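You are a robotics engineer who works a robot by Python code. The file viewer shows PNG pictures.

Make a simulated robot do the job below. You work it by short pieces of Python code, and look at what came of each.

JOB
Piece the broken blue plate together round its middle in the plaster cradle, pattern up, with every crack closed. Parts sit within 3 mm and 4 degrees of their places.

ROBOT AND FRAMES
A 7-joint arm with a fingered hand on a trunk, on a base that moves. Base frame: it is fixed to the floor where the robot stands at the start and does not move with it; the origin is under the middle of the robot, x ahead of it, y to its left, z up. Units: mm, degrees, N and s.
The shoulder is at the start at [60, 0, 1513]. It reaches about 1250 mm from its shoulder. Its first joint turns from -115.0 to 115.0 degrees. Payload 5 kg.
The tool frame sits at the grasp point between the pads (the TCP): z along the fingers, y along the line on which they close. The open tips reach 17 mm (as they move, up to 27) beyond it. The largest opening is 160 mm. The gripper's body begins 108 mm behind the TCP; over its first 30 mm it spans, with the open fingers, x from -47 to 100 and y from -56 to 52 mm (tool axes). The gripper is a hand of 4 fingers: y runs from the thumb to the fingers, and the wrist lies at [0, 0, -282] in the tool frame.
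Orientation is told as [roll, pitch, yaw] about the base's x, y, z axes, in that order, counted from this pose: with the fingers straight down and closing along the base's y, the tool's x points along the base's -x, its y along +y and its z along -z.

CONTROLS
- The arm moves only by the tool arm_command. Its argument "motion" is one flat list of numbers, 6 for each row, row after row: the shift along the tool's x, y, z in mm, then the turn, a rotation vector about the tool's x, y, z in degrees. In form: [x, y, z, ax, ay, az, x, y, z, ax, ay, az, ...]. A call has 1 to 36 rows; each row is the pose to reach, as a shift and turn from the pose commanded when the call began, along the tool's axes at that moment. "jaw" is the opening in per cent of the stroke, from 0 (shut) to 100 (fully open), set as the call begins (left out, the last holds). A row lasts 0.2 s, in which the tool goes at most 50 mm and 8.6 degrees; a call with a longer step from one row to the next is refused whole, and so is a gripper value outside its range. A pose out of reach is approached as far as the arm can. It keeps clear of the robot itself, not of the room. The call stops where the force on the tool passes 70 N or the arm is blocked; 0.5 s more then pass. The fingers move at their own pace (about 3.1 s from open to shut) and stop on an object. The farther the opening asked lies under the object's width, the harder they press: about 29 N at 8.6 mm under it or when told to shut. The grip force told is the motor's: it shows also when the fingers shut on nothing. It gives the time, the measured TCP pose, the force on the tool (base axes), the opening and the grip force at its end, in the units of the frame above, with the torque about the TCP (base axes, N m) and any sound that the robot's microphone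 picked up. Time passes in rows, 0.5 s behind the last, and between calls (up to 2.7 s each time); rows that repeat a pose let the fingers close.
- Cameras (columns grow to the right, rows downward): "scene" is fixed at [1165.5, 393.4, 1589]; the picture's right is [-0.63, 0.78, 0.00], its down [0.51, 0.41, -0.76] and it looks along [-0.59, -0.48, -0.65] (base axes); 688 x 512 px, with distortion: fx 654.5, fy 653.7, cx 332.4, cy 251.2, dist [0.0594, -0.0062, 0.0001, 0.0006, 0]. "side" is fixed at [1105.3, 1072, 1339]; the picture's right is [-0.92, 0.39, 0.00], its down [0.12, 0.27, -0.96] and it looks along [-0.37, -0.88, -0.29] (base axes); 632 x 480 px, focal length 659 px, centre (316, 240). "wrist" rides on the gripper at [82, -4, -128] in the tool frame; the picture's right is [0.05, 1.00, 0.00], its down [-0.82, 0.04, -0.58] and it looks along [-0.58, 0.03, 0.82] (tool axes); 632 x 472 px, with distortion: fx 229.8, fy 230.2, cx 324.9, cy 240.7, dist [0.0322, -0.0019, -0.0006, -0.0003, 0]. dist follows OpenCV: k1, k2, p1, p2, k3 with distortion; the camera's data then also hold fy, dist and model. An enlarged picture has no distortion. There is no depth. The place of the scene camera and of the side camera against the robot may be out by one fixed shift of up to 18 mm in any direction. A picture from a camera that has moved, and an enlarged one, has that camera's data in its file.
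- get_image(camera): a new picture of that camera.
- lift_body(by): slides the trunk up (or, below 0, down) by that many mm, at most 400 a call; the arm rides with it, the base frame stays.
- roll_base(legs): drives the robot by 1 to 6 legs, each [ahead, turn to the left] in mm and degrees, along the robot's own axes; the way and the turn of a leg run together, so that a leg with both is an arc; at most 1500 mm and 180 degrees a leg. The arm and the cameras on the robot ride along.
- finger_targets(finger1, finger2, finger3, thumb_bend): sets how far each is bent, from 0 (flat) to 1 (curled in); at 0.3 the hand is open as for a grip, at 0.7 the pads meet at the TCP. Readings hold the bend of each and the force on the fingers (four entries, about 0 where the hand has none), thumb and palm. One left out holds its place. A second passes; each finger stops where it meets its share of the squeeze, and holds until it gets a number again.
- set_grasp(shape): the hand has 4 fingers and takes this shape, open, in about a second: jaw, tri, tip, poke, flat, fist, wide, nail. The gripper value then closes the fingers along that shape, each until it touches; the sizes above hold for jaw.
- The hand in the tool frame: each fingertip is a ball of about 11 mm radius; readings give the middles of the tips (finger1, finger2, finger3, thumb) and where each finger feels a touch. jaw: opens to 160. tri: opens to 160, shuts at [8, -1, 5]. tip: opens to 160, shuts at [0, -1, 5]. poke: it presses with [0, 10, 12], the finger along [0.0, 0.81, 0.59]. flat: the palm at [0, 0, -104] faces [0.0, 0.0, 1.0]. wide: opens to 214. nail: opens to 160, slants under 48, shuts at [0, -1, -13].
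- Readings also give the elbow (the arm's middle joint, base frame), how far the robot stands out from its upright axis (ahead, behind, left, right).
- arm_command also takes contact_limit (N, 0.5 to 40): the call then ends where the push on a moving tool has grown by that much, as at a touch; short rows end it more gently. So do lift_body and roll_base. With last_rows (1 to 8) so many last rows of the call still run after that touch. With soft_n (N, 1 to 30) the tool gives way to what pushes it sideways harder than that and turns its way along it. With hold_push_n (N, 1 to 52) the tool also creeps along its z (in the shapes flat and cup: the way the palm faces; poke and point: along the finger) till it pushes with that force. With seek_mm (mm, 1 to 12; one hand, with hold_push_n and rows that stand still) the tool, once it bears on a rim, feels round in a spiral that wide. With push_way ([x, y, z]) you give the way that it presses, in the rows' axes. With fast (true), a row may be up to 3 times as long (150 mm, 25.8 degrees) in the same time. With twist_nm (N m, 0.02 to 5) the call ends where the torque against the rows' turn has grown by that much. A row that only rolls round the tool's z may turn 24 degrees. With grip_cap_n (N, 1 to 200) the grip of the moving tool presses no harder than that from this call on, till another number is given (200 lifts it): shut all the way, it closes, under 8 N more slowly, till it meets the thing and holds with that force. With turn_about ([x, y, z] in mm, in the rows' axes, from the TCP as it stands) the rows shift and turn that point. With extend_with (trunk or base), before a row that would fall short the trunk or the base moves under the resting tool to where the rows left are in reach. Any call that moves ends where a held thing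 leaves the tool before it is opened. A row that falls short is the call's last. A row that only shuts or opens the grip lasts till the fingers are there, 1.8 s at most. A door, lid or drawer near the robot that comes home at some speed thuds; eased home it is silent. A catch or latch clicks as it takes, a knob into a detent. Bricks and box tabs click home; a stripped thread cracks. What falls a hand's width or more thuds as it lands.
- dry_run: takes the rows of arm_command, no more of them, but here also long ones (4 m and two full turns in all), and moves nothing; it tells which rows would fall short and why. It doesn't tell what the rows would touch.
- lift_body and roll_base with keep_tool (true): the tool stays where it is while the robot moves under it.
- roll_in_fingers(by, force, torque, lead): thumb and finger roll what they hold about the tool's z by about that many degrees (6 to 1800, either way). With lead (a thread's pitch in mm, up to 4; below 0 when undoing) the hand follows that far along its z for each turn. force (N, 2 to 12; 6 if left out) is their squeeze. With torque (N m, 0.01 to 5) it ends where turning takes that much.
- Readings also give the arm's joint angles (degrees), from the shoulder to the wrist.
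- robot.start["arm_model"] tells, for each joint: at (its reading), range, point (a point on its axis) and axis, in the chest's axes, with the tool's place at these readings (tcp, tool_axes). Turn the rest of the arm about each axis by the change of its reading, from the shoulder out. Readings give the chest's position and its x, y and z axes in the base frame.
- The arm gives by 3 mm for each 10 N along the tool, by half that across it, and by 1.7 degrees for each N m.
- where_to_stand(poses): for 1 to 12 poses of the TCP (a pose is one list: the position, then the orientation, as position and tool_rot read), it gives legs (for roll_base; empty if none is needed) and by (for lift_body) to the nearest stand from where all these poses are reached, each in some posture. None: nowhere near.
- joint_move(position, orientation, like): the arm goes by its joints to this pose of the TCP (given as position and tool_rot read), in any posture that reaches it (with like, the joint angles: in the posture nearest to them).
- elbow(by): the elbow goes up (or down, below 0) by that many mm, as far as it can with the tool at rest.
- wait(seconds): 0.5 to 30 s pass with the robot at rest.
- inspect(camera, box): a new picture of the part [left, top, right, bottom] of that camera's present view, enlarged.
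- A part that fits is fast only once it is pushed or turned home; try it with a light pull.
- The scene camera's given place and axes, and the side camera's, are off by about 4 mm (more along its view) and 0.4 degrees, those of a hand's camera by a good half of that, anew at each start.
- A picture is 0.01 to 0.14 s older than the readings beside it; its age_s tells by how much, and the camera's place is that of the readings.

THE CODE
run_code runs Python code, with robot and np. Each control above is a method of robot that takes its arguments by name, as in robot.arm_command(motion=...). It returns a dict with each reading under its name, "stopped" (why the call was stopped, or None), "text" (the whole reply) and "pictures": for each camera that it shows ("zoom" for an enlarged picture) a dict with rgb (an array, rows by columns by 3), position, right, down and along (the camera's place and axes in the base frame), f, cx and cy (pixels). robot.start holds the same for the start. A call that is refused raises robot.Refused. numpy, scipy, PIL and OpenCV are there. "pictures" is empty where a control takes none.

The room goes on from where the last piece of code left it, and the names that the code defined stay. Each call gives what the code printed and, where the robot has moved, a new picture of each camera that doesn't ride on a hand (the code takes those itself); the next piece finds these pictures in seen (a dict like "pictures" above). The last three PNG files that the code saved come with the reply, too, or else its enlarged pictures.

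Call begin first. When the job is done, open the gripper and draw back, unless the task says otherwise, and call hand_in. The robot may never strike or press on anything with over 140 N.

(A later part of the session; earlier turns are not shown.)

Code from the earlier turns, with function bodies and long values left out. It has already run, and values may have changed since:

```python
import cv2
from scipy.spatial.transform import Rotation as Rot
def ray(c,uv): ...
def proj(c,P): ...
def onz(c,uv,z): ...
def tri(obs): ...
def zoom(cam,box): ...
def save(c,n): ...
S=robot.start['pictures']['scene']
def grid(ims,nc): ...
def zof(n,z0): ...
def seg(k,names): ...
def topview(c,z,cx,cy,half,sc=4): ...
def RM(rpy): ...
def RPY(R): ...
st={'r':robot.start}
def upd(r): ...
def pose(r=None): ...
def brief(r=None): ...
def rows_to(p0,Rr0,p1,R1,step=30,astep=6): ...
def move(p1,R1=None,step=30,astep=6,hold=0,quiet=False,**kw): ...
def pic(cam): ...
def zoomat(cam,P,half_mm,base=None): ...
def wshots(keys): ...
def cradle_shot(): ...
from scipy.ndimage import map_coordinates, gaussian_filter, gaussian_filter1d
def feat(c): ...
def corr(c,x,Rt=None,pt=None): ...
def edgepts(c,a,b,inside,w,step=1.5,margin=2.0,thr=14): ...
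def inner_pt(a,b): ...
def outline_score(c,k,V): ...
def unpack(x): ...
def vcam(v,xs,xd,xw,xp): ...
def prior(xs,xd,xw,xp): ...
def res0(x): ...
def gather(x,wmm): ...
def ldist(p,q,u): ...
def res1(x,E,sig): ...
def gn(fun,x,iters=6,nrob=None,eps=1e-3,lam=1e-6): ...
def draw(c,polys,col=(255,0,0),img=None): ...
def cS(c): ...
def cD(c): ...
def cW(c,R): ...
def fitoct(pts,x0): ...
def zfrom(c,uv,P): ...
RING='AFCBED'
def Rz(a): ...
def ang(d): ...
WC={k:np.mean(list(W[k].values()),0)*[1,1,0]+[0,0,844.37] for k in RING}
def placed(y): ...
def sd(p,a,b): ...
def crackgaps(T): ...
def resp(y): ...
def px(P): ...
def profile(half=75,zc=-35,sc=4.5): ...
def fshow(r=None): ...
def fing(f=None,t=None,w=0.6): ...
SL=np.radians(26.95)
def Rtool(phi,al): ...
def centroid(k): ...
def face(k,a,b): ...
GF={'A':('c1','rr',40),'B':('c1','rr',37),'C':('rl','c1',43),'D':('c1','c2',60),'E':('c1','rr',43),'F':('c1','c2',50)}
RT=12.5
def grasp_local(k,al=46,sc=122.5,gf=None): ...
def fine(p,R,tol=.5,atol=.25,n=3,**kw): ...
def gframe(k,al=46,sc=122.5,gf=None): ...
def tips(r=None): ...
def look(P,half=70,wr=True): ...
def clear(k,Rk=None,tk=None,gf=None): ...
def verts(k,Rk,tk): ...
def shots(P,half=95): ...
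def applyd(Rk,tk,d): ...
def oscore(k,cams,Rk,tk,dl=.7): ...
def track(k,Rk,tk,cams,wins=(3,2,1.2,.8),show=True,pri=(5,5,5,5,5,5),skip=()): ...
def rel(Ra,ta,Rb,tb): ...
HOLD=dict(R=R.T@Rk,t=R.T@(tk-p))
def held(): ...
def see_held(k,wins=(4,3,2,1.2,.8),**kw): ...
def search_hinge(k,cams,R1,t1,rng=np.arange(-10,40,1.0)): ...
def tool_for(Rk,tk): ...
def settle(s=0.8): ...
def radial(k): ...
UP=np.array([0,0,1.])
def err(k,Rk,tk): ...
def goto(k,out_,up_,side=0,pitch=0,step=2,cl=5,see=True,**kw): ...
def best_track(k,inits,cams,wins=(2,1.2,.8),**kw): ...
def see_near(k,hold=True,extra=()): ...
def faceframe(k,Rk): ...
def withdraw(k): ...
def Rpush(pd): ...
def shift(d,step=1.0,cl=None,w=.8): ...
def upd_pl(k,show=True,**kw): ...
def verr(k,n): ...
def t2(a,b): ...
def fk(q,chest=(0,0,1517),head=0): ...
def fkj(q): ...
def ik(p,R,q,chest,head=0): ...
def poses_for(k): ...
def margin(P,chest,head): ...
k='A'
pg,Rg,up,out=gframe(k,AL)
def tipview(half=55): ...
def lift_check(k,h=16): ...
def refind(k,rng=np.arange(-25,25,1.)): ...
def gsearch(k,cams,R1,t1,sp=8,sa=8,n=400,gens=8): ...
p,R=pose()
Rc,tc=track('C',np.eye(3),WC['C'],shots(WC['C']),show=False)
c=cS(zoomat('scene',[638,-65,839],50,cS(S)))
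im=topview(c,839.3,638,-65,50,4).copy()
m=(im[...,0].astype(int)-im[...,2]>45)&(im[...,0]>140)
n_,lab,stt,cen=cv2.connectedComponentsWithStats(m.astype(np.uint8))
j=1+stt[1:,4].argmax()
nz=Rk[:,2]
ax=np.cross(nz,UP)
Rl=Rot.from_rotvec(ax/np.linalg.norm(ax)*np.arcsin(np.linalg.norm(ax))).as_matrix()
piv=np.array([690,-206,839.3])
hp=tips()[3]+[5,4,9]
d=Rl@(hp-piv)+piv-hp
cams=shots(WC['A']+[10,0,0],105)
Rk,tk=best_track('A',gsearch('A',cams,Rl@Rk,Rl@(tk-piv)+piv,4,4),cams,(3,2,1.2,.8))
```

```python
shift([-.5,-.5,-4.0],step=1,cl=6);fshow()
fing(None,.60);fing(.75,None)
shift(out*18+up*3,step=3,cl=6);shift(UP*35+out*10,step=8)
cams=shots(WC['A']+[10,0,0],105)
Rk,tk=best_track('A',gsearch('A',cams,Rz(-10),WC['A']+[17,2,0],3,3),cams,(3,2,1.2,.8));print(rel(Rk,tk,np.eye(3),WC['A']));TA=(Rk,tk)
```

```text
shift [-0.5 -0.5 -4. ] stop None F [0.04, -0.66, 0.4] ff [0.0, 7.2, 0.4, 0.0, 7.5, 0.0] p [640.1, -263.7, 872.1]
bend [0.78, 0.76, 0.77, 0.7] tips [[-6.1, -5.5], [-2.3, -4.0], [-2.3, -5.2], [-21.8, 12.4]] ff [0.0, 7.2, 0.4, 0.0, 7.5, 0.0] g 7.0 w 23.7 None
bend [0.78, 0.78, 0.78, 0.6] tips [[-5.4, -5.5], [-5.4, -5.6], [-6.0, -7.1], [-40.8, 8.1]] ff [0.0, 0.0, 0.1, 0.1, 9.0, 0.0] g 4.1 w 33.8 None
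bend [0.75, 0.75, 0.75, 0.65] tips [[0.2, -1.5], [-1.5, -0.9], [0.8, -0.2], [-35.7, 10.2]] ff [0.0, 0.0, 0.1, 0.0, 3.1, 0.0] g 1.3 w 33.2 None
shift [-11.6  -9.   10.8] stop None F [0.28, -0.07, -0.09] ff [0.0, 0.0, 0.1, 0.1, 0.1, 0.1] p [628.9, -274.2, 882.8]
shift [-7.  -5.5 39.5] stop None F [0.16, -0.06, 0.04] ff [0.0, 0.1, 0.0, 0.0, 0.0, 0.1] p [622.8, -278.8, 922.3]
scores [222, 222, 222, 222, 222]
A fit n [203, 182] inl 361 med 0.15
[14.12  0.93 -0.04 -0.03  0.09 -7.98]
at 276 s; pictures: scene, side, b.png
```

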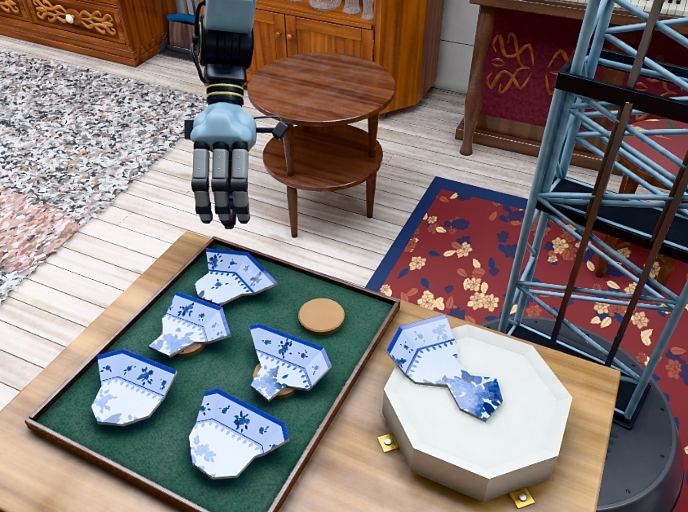

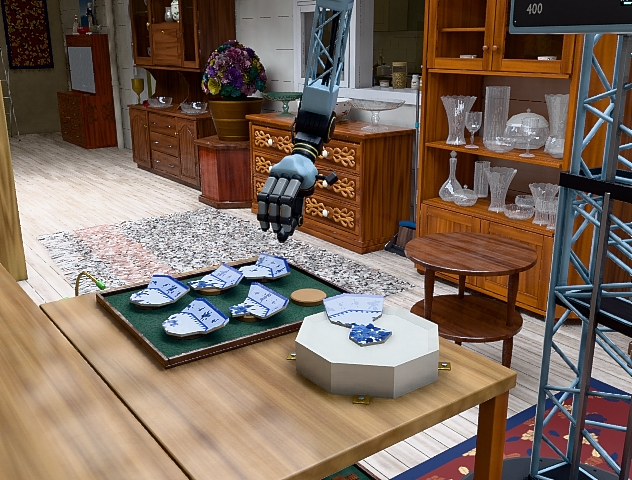

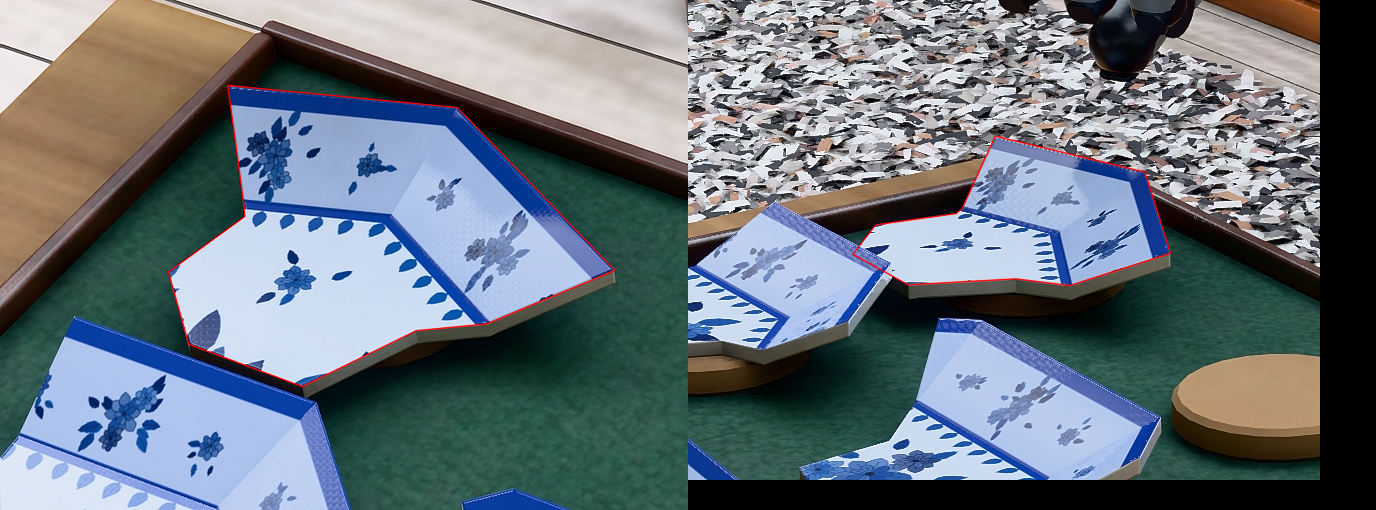

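```python
TRAY={k:(np.eye(3),WC[k]) for k in RING};TRAY['A']=(Rz(rel(*TA,np.eye(3),WC['A'])[5]),np.r_[TA[1][:2],844.37])
GF['A']=('c1','rr',42)
def gplan(k,al=43,dt=11,gap=2.2):
    Rk,tk=TRAY[k];a,b,t=GF[k];A,B,e,n=face(k,a,b);A=Rk@A+tk;e=Rk@e;n=Rk@n
    up=-n*np.sin(SL)+UP*np.cos(SL);out=n*np.cos(SL)+UP*np.sin(SL);R=Rtool(ang(n),al)
    f=R@np.array([0,-5.3,-5.9]);th=R@np.array([0,-33.8,3.9])
    p=A+e*t+up*(11+gap-f@up)+out*(-dt-th@out)
    return p,R,up,out,e
def tipview(half=55,pose_=None):
    T=tips();cams=shots(T[1],half)+[cW(zoomat('wrist',T[1]*.5+T[3]*.5,45),pose()[1])];ims=[]
    for c in cams:
        im=(255*(c['rgb']/255.)**.6).astype(np.uint8)
        for t,rad in zip(T,(11,11,11,12.5)):
            uv=proj(c,t)[0];rr=rad*c['f']/((t-c['position'])@c['along']);cv2.circle(im,tuple(int(v) for v in uv),int(rr),(255,255,0),1,cv2.LINE_AA)
        ims.append(draw(c,[verts(k,*(pose_ or TRAY[k]))],img=im))
    save(grid(ims,3)[:, :1990],'a.png')
def preset():
    fing(.70,.5,1.0);fing(.778,None);fing(None,.605)
def approach(k,al=43):
    pg,Rg,up,out,e=gplan(k,al)
    move(pg+out*30+UP*60,Rg,step=20,hold=1,quiet=True)
    move(pg+out*27+UP*7,Rg,step=10,hold=1,quiet=True);settle();clear(k,*TRAY[k])
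    move(pg+out*22+up*.5,Rg,step=3,contact_limit=6,quiet=True);settle();clear(k,*TRAY[k])
    move(pg+out*10,Rg,step=3,contact_limit=6);settle();clear(k,*TRAY[k]);fshow()
    return pg,Rg,up,out,e
k='A';shift(UP*20,step=10,w=0);preset()
pg,Rg,up,out,e_=approach(k);tipview()
```

```text
shift [ 0.  0. 20.] stop None F None ff [0.1, 0.0, 0.0, 0.1, 0.0, 0.0] p [621.7, -277.8, 943.4]
bend [0.7, 0.7, 0.7, 0.5] tips [[11.1, 5.6], [10.6, 6.4], [10.0, 6.4], [-52.9, 3.5]] ff [0.0, 0.0, 0.1, 0.0, 0.0, 0.0] g 0.0 w 55.1 None
bend [0.77, 0.77, 0.77, 0.5] tips [[-4.3, -4.9], [-3.9, -3.4], [-4.1, -4.2], [-52.9, 3.5]] ff [0.1, 0.0, 0.1, 0.0, 0.0, 0.0] g 0.0 w 43.2 None
bend [0.77, 0.77, 0.77, 0.6] tips [[-4.3, -4.9], [-3.9, -3.4], [-4.1, -4.2], [-32.8, 3.8]] ff [0.0, 0.1, 0.0, 0.0, 0.0, 0.0] g 0.0 w 27.6 None
gap fingers [10.27 10.35 10.49] thumb -8.5 in from rim [-21.36 -19.71 -20.43 -20.88] along [74.07 44.18 14.58 45.07] thumb z 863.2
gap fingers [3.05 2.83 2.66] thumb -1.0 in from rim [-10.77  -9.26 -10.12 -10.22] along [69.51 39.6  10.01 40.8 ] thumb z 851.7
t 290.4 p [640.5, -201.1, 873.9] rot [46.9, 0.0, -105.3] F [-0.4, 0.1, 0.6] T [-0.03, -0.01, 0.01] w 27.4 g 0.5 stop None q [70.0, 85.3, 12.0, 110.9, -32.0, -51.1, -25.9]
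gap fingers [3.45 3.36 3.34] thumb -1.3 in from rim [-0.01  1.44  0.51  0.36] along [72.04 42.13 12.53 43.19] thumb z 847.1
bend [0.77, 0.77, 0.77, 0.6] tips [[-4.3, -4.9], [-3.9, -3.4], [-4.1, -4.2], [-33.0, 3.9]] ff [0.0, 0.0, 0.1, 0.0, 0.2, 0.1] g 0.3 w 27.7 None
at 291 s; pictures: scene, side, a.png
```

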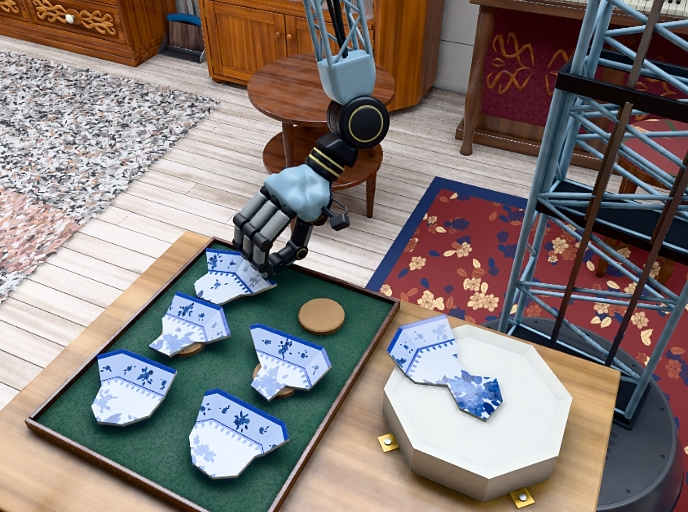

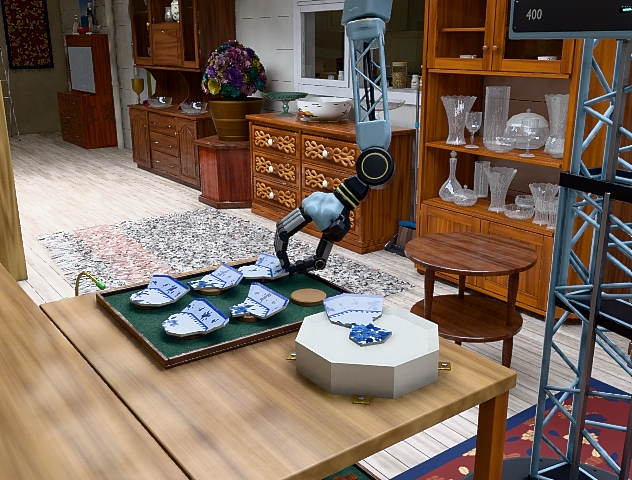

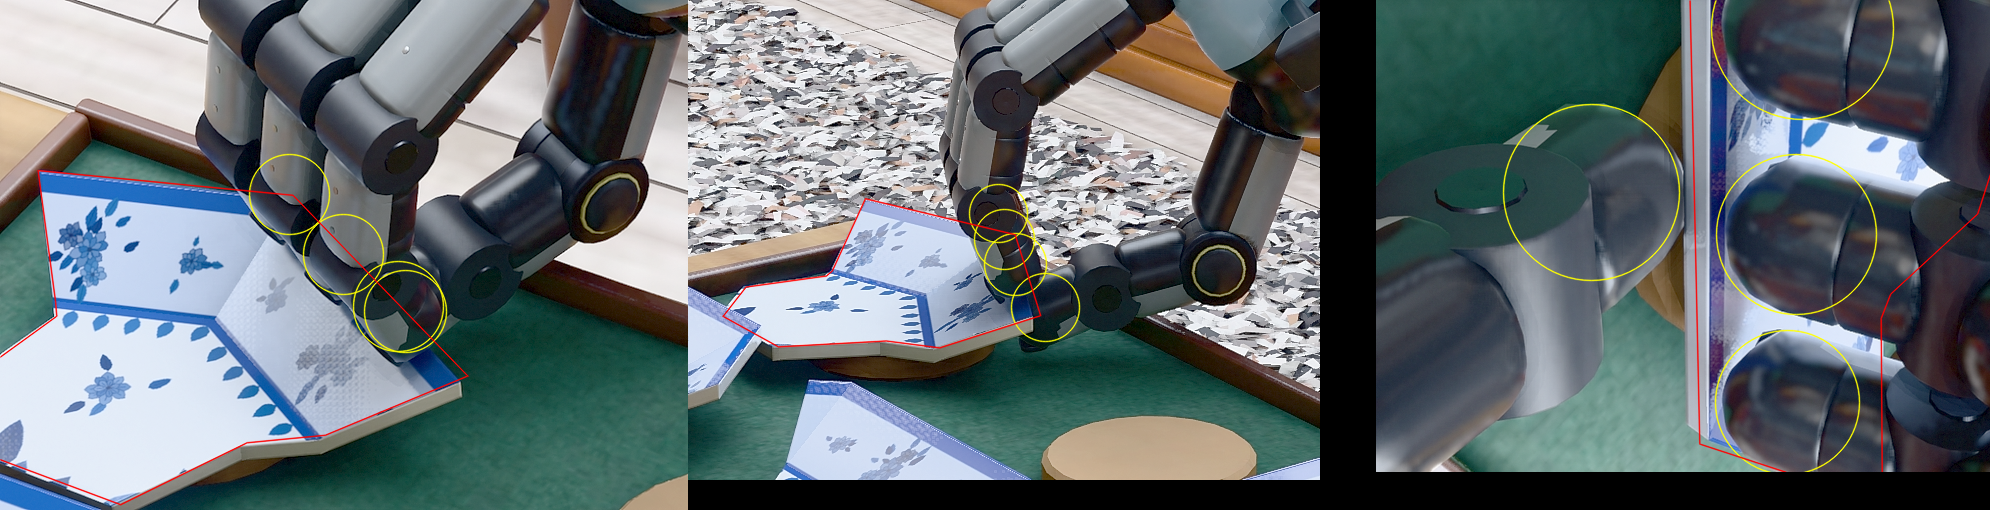

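```python
shift(out*4-up*1.0,step=2);fing(None,.593)
def retray(k,skip=()):
    Rk,tk=track(k,*TRAY[k],shots(TRAY[k][1]),(3,2,1.2,.8),skip=skip);d=rel(Rk,tk,*TRAY[k]);print('moved on the stand',d)
    TRAY[k]=(Rz(d[5])@TRAY[k][0],np.r_[tk[:2],844.37])
retray(k)
pg,Rg,up,out,e_=gplan(k,43,10.7,1.9)
move(pg+out*13,Rg,step=2,contact_limit=6,quiet=True);settle();clear(k,*TRAY[k])
shift(-out*5,step=2,cl=6);clear(k,*TRAY[k]);tipview()
```

```text
shift [-3.9  1.   0.9] stop None F [0.09, 0.09, -0.06] ff [0.0, 0.1, 0.0, 0.0, 0.0, 0.1] p [637.8, -199.1, 872.9]
bend [0.77, 0.77, 0.77, 0.59] tips [[-4.3, -4.9], [-3.9, -3.4], [-4.1, -4.2], [-33.9, 4.0]] ff [0.0, 0.0, 0.0, 0.0, 0.0, 0.0] g 0.1 w 28.7 None
A fit n [158, 135] inl 271 med 0.18
moved on the stand [ 1.24 -0.59 -0.08 -0.1  -0.01 -1.14]
gap fingers [2.31 2.32 2.4 ] thumb 0.6 in from rim [-4.57 -2.81 -3.42 -4.04] along [71.7  41.82 12.21 41.66] thumb z 847.4
shift [ 4.3 -1.2 -2.3] stop None F [-0.28, 0.36, -0.38] ff [0.0, 0.1, 0.1, 0.0, 0.4, 0.0] p [645.0, -203.2, 874.5]
gap fingers [5.4  5.42 5.5 ] thumb -3.1 in from rim [2.4  4.16 3.55 2.77] along [70.58 40.7  11.09 41.04] thumb z 847.6
at 298 s; pictures: scene, side, b.png, a.png
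```

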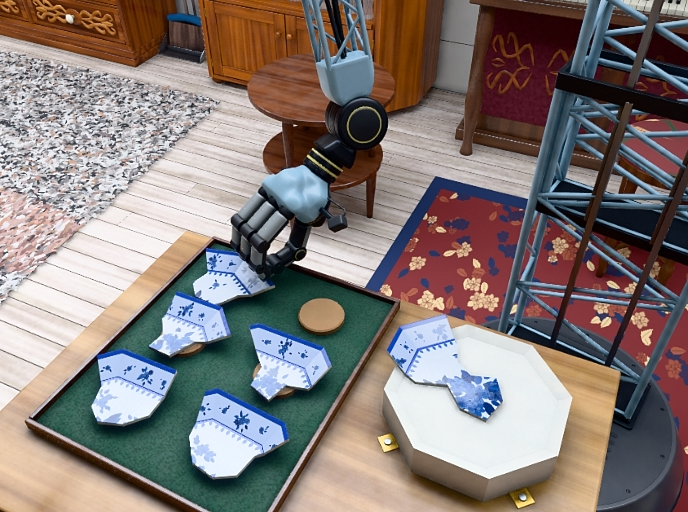

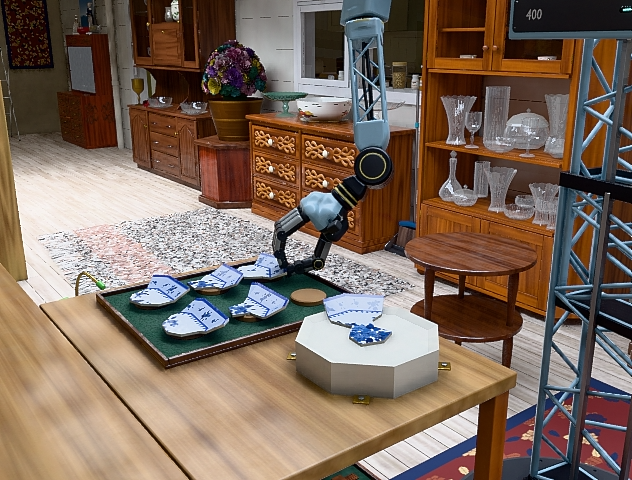

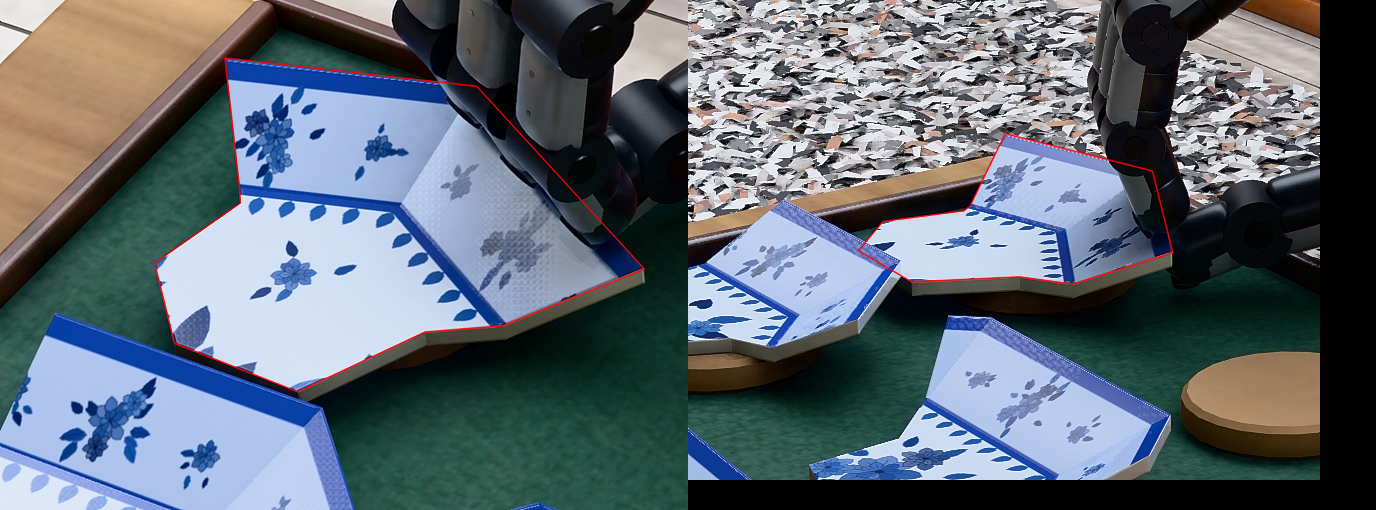

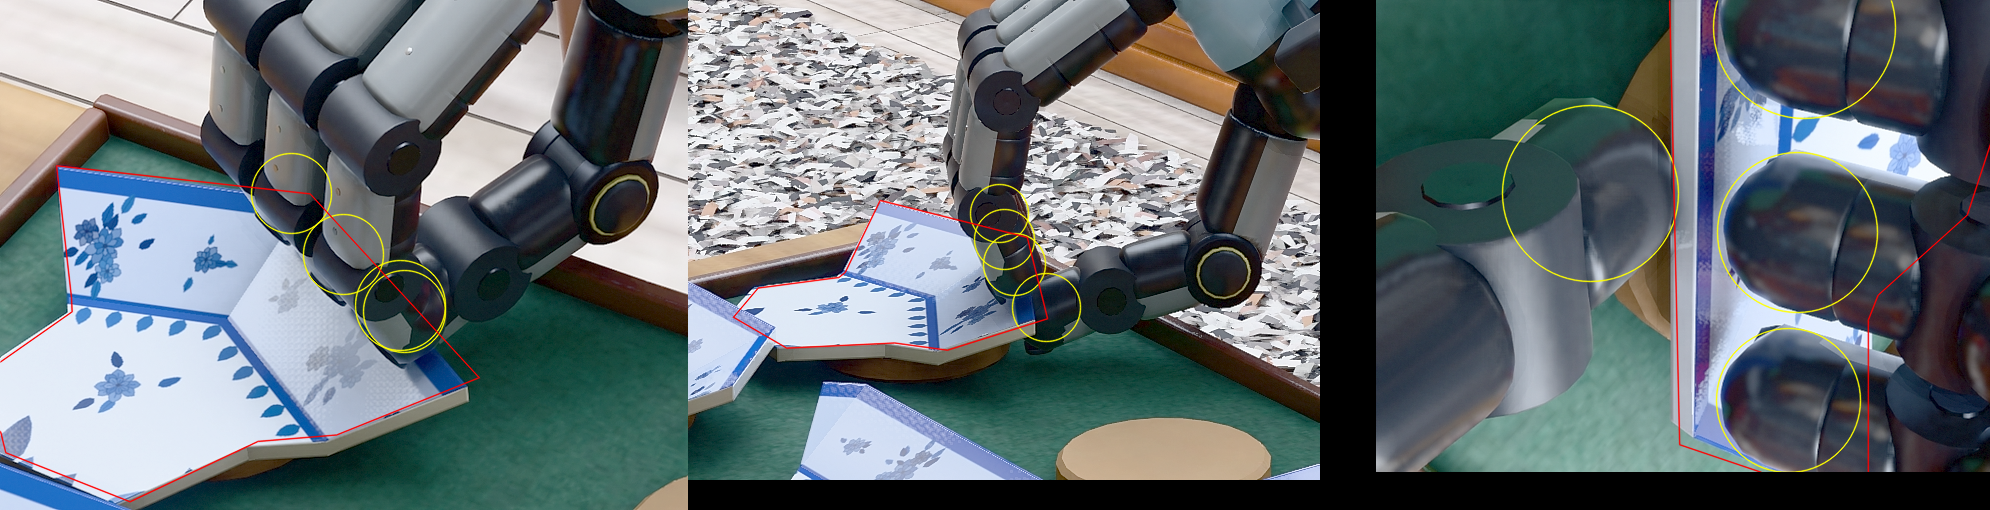

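```python
def gstate(k):
    Rk,tk=TRAY[k];a,b,t=GF[k];A,B,e,n=face(k,a,b);A=Rk@A+tk;e=Rk@e;n=Rk@n
    up=-n*np.sin(SL)+UP*np.cos(SL);out=n*np.cos(SL)+UP*np.sin(SL);T=tips()-A
    return dict(gf=(T[:3]@up).mean()-11,gt=-T[3]@up-RT-4.45,dt=-T[3]@out,al=(T@e).mean()-t,up=up,out=out,e=e)
def creep(k,dt=10.7,gf=1.9,n=8):
    for i in range(n):
        g=gstate(k);dz=gf-g['gf'];dd=dt-g['dt']
        if abs(dd)<.9 and abs(dz)<1.3: break
        adv=0 if abs(dz)>1.5 else np.clip(dd,-3,3.5)
        shift(g['up']*dz*.8-g['out']*adv-g['e']*g['al']*.4,step=1.5,cl=6);clear(k,*TRAY[k])
shift(out*1.5-up*3.2,step=1.5);fing(None,.585);retray(k);clear(k,*TRAY[k])
creep(k);retray(k);clear(k,*TRAY[k]);tipview()
```

```text
shift [-2.7  0.8 -2.2] stop None F [-0.03, 0.29, -0.08] ff [0.0, 0.0, 0.1, 0.0, 0.0, 0.1] p [641.9, -202.1, 872.6]
bend [0.77, 0.77, 0.77, 0.58] tips [[-4.3, -4.9], [-3.9, -3.4], [-4.1, -4.2], [-36.0, 4.1]] ff [0.0, 0.0, 0.0, 0.1, 0.0, 0.0] g 0.1 w 30.2 None
A fit n [160, 131] inl 262 med 0.18
moved on the stand [ 1.99 -1.07 -0.06 -0.12 -0.   -1.22]
gap fingers [0.75 1.06 1.42] thumb 3.9 in from rim [-2.56 -0.23 -0.28 -1.96] along [70.1  40.25 10.64 40.24] thumb z 843.5
shift [ 3.5 -0.4 -1. ] stop None F [-0.1, -0.13, 0.27] ff [0.0, 0.0, 0.0, 0.0, 0.0, 0.1] p [644.7, -203.3, 871.1]
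gap fingers [0.79 1.09 1.46] thumb 3.9 in from rim [0.83 3.16 3.1  1.43] along [69.79 39.95 10.34 39.93] thumb z 842.0
shift [ 3.5 -0.3 -1. ] stop None F [-0.05, 0.11, 0.83] ff [0.1, 0.0, 0.0, 0.1, 1.7, 0.1] p [649.3, -202.4, 869.3]
gap fingers [1.09 1.36 1.71] thumb 3.6 in from rim [5.35 7.64 7.54 5.85] along [72.04 42.19 12.58 42.2 ] thumb z 840.3
shift [ 3.1 -1.1 -1.2] stop stopped in row 3: the force on F [-0.32, 0.22, 0.02] ff [0.1, 0.1, 0.0, 0.0, 0.0, 0.0] p [649.1, -203.1, 871.9]
gap fingers [3.34 3.69 4.1 ] thumb 2.4 in from rim [4.17 6.48 6.4  4.45] along [71.3  41.45 11.85 41.27] thumb z 841.9
shift [-0.6  0.4 -1.3] stop None F [-0.09, 0.06, 0.11] ff [0.0, 0.0, 0.1, 0.0, 0.1, 0.0] p [649.8, -203.1, 869.6]
gap fingers [1.59 1.94 2.35] thumb 2.5 in from rim [5.81 8.11 8.04 6.27] along [71.51 41.66 12.06 41.7 ] thumb z 841.1
shift [ 3.  -0.8 -1.6] stop None F [-0.75, 0.28, 3.07] ff [0.0, 0.0, 0.1, 0.1, 3.6, 0.0] p [652.6, -203.4, 869.3]
gap fingers [2.54 2.94 3.39] thumb 1.5 in from rim [ 8.42 10.71 10.61  8.81] along [72.07 42.22 12.61 42.2 ] thumb z 840.8
shift [ 1.2 -0.5 -1.6] stop None F [-1.66, 1.53, 4.78] ff [0.0, 0.0, 0.1, 0.0, 7.5, 0.1] p [652.4, -203.6, 868.9]
gap fingers [2.21 2.53 2.92] thumb 2.3 in from rim [ 8.51 10.77 10.64  8.57] along [71.83 41.97 12.37 42.13] thumb z 840.1
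shift [ 1.6 -0.5 -1.4] stop None F [-5.33, 2.78, 11.01] ff [0.0, 0.0, 0.0, 0.1, 11.3, 0.0] p [654.3, -205.3, 868.9]
gap fingers [3.31 3.6  3.97] thumb 1.6 in from rim [10.61 12.82 12.65  8.98] along [70.79 40.93 11.32 40.97] thumb z 840.6
shift [-0.5  0.6 -1.2] stop None F [-4.7, 0.93, 10.42] ff [0.0, 0.0, 0.1, 0.1, 13.2, 0.0] p [652.3, -204.0, 867.0]
gap fingers [0.5  0.86 1.3 ] thumb 3.1 in from rim [ 9.4  11.64 11.49  9.91] along [71.42 41.56 11.95 41.39] thumb z 838.8
A fit n [153, 160] inl 287 med 0.20
moved on the stand [ 0.27 -0.01 -0.14 -0.16 -0.11  0.01]
gap fingers [0.39 0.74 1.18] thumb 3.2 in from rim [ 9.18 11.41 11.26  9.69] along [71.36 41.51 11.9  41.34] thumb z 838.8
at 315 s; pictures: scene, side, b.png, a.png
```

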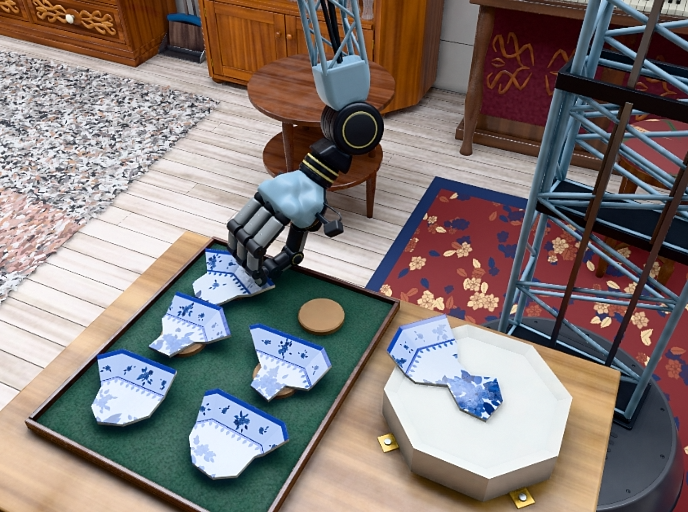

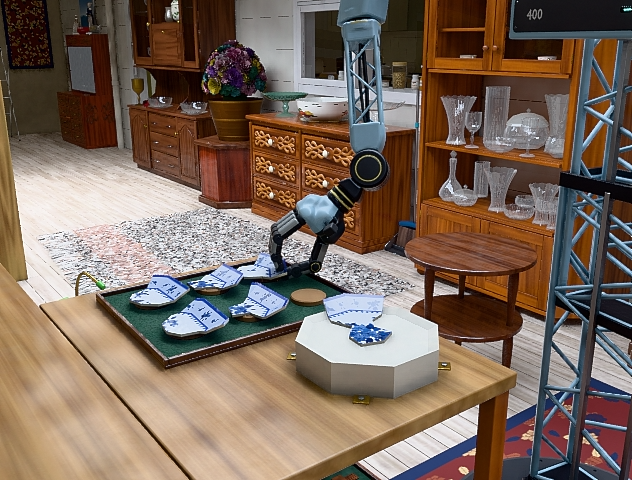

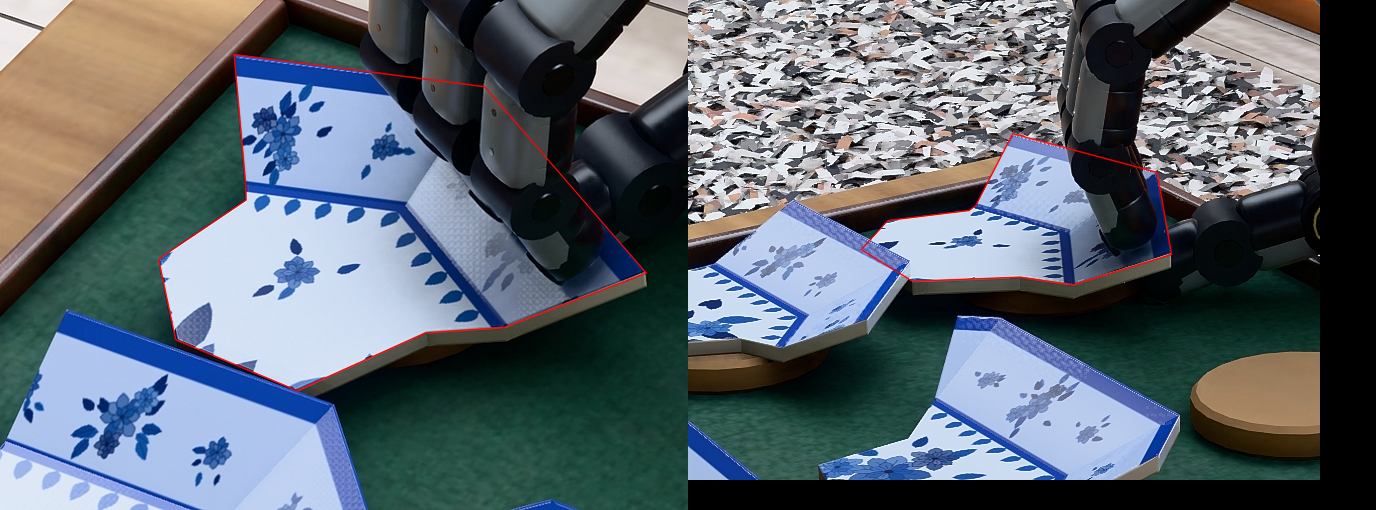

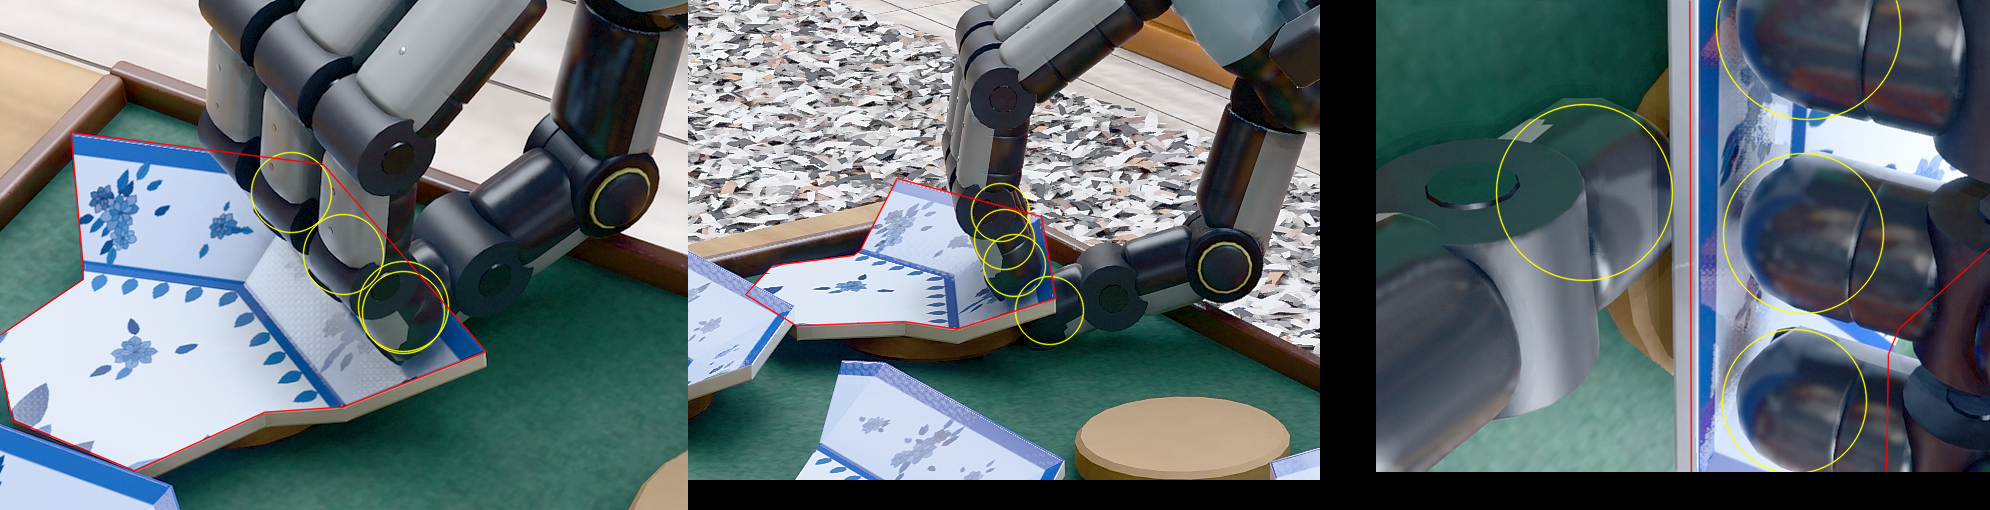

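```python
shift(UP*2.5,step=1);clear(k,*TRAY[k]);fshow()
fing(None,.60);clear(k,*TRAY[k]);print(st['r']['mean force'])
tipview()
```

```text
shift [0.  0.  2.5] stop None F [-3.93, -0.47, 8.52] ff [0.0, 0.1, 0.0, 0.0, 11.4, 0.0] p [651.7, -203.0, 869.9]
gap fingers [2.55 2.93 3.39] thumb 2.1 in from rim [7.16 9.32 9.1  6.96] along [72.15 42.29 12.68 42.17] thumb z 841.1
bend [0.77, 0.77, 0.77, 0.59] tips [[-4.3, -4.9], [-3.9, -3.4], [-4.1, -4.2], [-36.2, 3.8]] ff [0.0, 0.1, 0.0, 0.0, 11.4, 0.0] g 5.9 w 30.0 None
bend [0.77, 0.77, 0.77, 0.62] tips [[-4.3, -4.9], [-3.9, -3.4], [-4.1, -4.2], [-31.9, 6.3]] ff [0.0, 0.1, 0.0, 0.0, 6.8, 0.0] g 3.5 w 27.6 None
gap fingers [2.15 2.46 2.85] thumb -0.8 in from rim [ 7.69  9.94  9.81 11.21] along [73.39 43.54 13.93 43.42] thumb z 841.8
[-3.74, 2.32, 3.2]
at 319 s; pictures: scene, side, a.png
```

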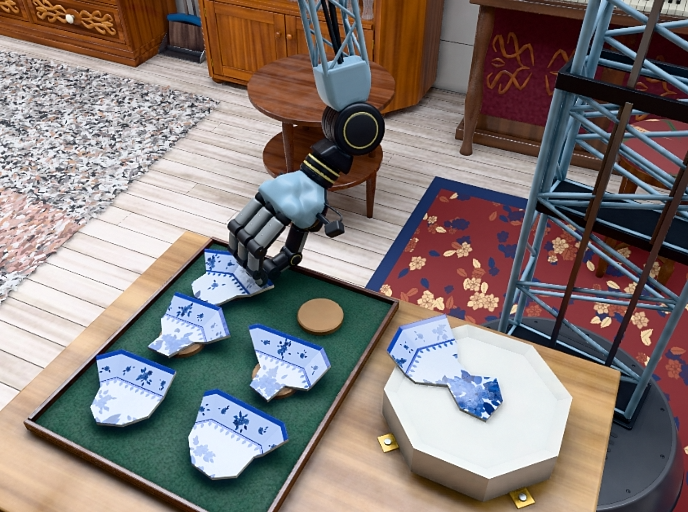

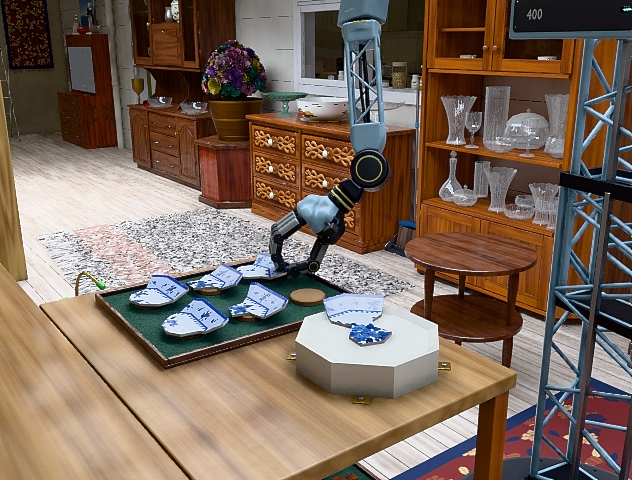

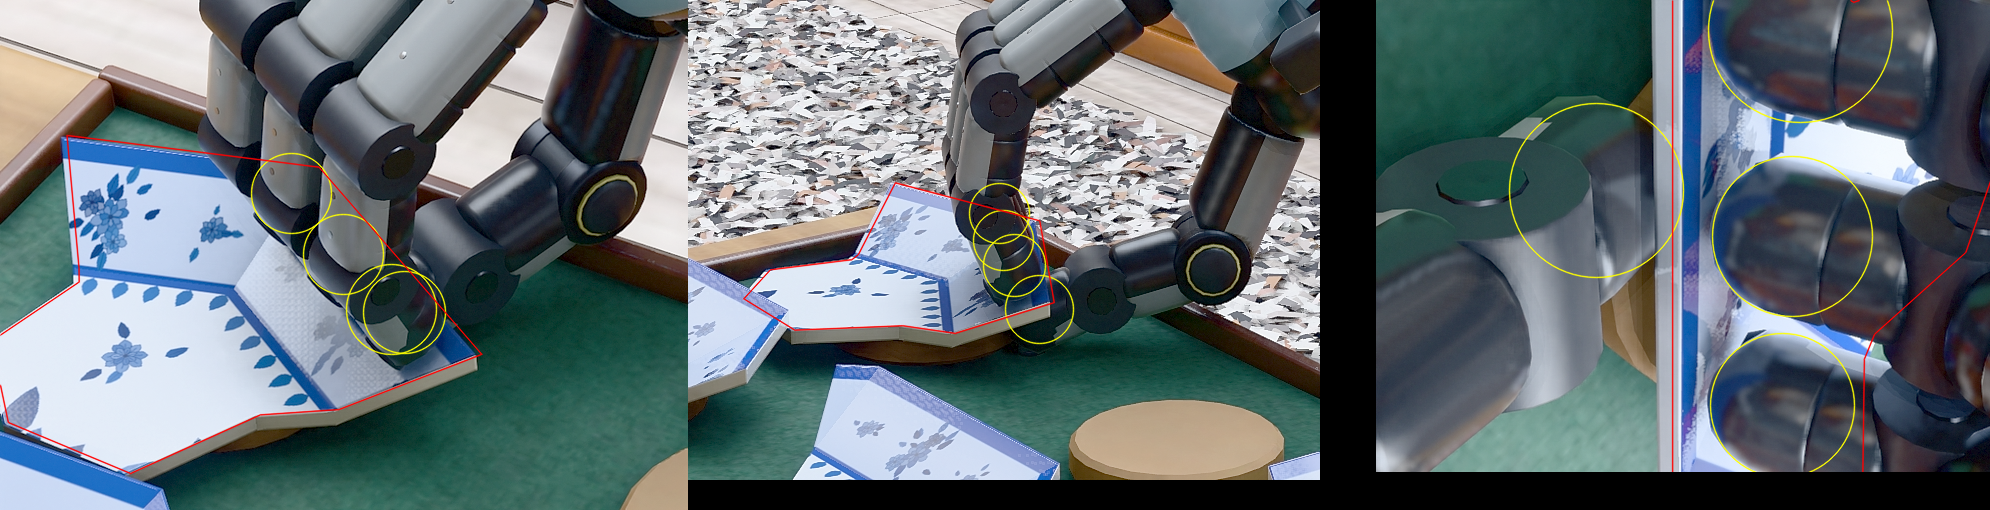

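```python
shift(out*3+UP*.5,step=1);fing(None,.595);print(st['r']['mean force'])
for kk in 'CDEFA':
    Rk,tk=track(kk,*TRAY[kk],shots(TRAY[kk][1]),(4,3,2,1.2,.8),show=(kk=='A'));d=rel(Rk,tk,*TRAY[kk]);print(kk,d);TRAY[kk]=(Rz(d[5])@TRAY[kk][0],np.r_[tk[:2],844.37])
clear(k,*TRAY[k]);print(tips());tipview()
```

```text
shift [-2.6  0.7  1.9] stop None F [-0.76, 0.44, 0.19] ff [0.0, 0.1, 0.0, 0.0, 0.1, 0.0] p [652.3, -203.6, 869.3]
bend [0.77, 0.77, 0.77, 0.59] tips [[-4.3, -4.9], [-3.9, -3.4], [-4.1, -4.2], [-33.7, 4.0]] ff [0.0, 0.1, 0.0, 0.0, 1.2, 0.0] g 1.1 w 29.1 None
[-0.26, 0.02, 0.41]
C [ 1.45 -0.76 -0.12 -0.07  0.03  0.12]
D [ 0.98 -0.82  0.05 -0.07  0.05  0.22]
E [ 1.39 -0.29 -0.05 -0.06 -0.01  0.17]
F [ 0.93 -0.37  0.   -0.02 -0.04  0.19]
A fit n [154, 159] inl 287 med 0.19
A [ 1.3  -0.85 -0.11 -0.15 -0.11  0.14]
gap fingers [1.82 2.13 2.51] thumb 0.6 in from rim [6.47 8.7  8.56 7.46] along [72.31 42.45 12.84 42.77] thumb z 842.2
[[ 653.89 -173.24  869.72]
 [ 647.06 -202.39  868.98]
 [ 638.31 -230.67  869.39]
 [ 632.82 -197.63  842.2 ]]
at 323 s; pictures: scene, side, b.png, a.png
```

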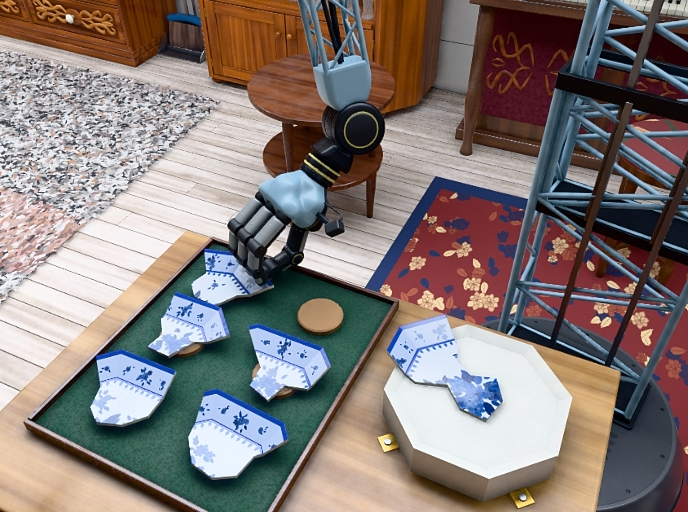

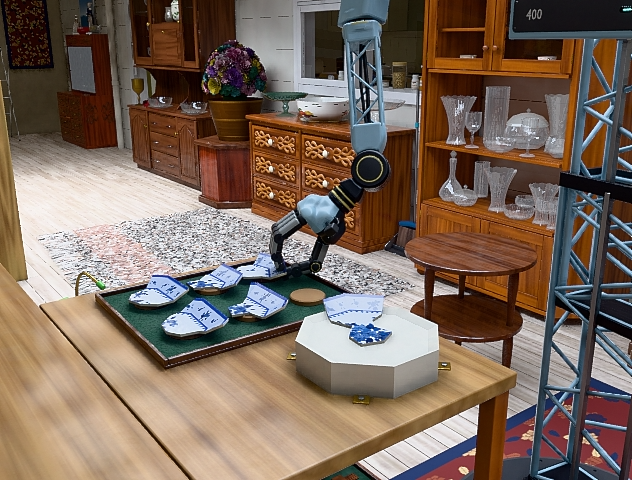

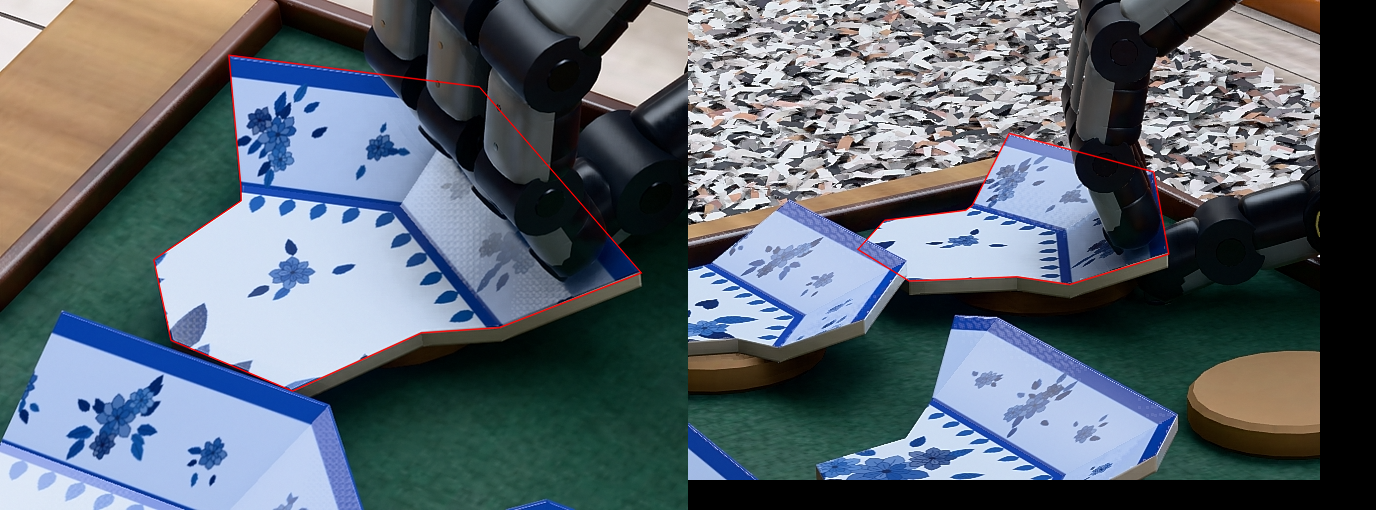

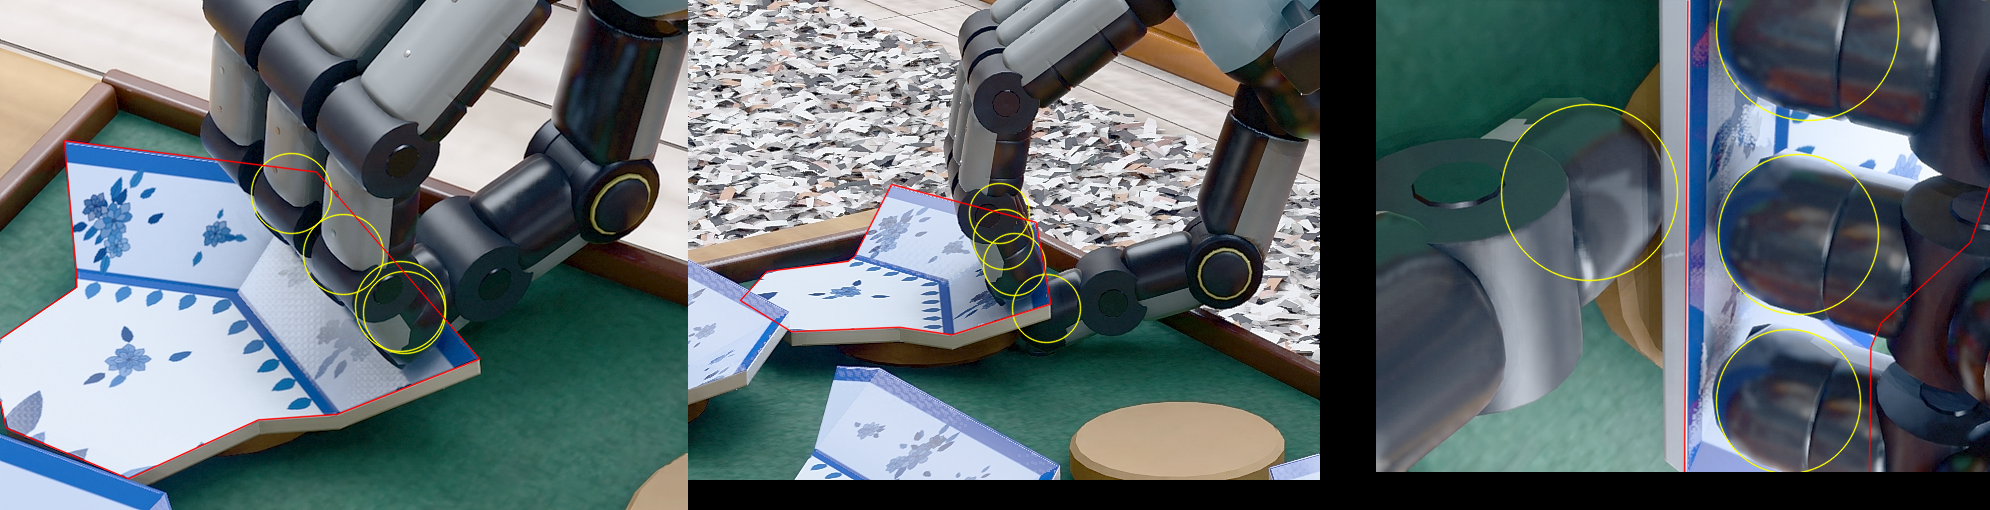

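```python
nh=out*[1,1,0];nh/=np.linalg.norm(nh)
shift(out*2.5,step=1);clear(k,*TRAY[k])
fing(None,.625);print(st['r'].get('touch'),st['r']['mean force'])
shift(nh*13,step=1.5);fshow()
fing(None,.595)
cams=shots(TRAY[k][1],105)
Rk,tk=best_track('A',gsearch('A',cams,TRAY[k][0],TRAY[k][1]+nh*12,3,3),cams,(3,2,1.2,.8));d=rel(Rk,tk,*TRAY[k]);print(d);TRAY[k]=(Rz(d[5])@TRAY[k][0],np.r_[tk[:2],844.37]);clear(k,*TRAY[k])
```

```text
shift [-2.1  0.6  1.1] stop None F [0.07, 0.11, 0.02] ff [0.1, 0.1, 0.1, 0.1, 0.1, 0.1] p [650.3, -203.0, 869.9]
gap fingers [1.33 1.64 2.02] thumb 2.1 in from rim [4.63 6.86 6.71 5.02] along [72.25 42.39 12.79 42.49] thumb z 842.0
bend [0.77, 0.77, 0.77, 0.61] tips [[-4.9, -4.7], [-4.1, -5.2], [-4.1, -4.2], [-29.5, 3.5]] ff [1.6, 0.8, 0.6, 0.0, 3.6, 0.1] g 3.6 w 24.1 None
[[29.8, -13.8, -2.6], [-0.2, -14.3, -2.2], [-30.0, -13.4, -1.5], [-1.5, -19.4, 1.4]] [0.08, 0.46, -0.16]
shift [-12.5   3.6   0. ] stop None F [-0.05, 0.08, -0.22] ff [1.5, 0.7, 0.7, 0.1, 3.5, 0.1] p [637.6, -198.7, 869.6]
bend [0.77, 0.77, 0.77, 0.61] tips [[-4.9, -4.7], [-4.8, -5.1], [-4.1, -4.2], [-29.5, 3.5]] ff [1.5, 0.7, 0.7, 0.1, 3.5, 0.1] g 3.6 w 24.0 None
bend [0.77, 0.77, 0.77, 0.59] tips [[-4.8, -4.9], [-3.6, -3.9], [-4.1, -4.2], [-35.0, 4.4]] ff [0.0, 0.0, 0.0, 0.0, 0.1, 0.0] g 0.1 w 29.3 None
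scores [155, 155, 155, 155, 155]
A fit n [151, 148] inl 281 med 0.14
[-11.16   3.73  -0.11  -0.14  -0.04   0.03]
gap fingers [-0.02  1.2   1.14] thumb 3.3 in from rim [2.99 4.97 5.2  4.14] along [73.02 42.57 12.86 42.68] thumb z 841.3
at 331 s; pictures: scene, side, b.png
```

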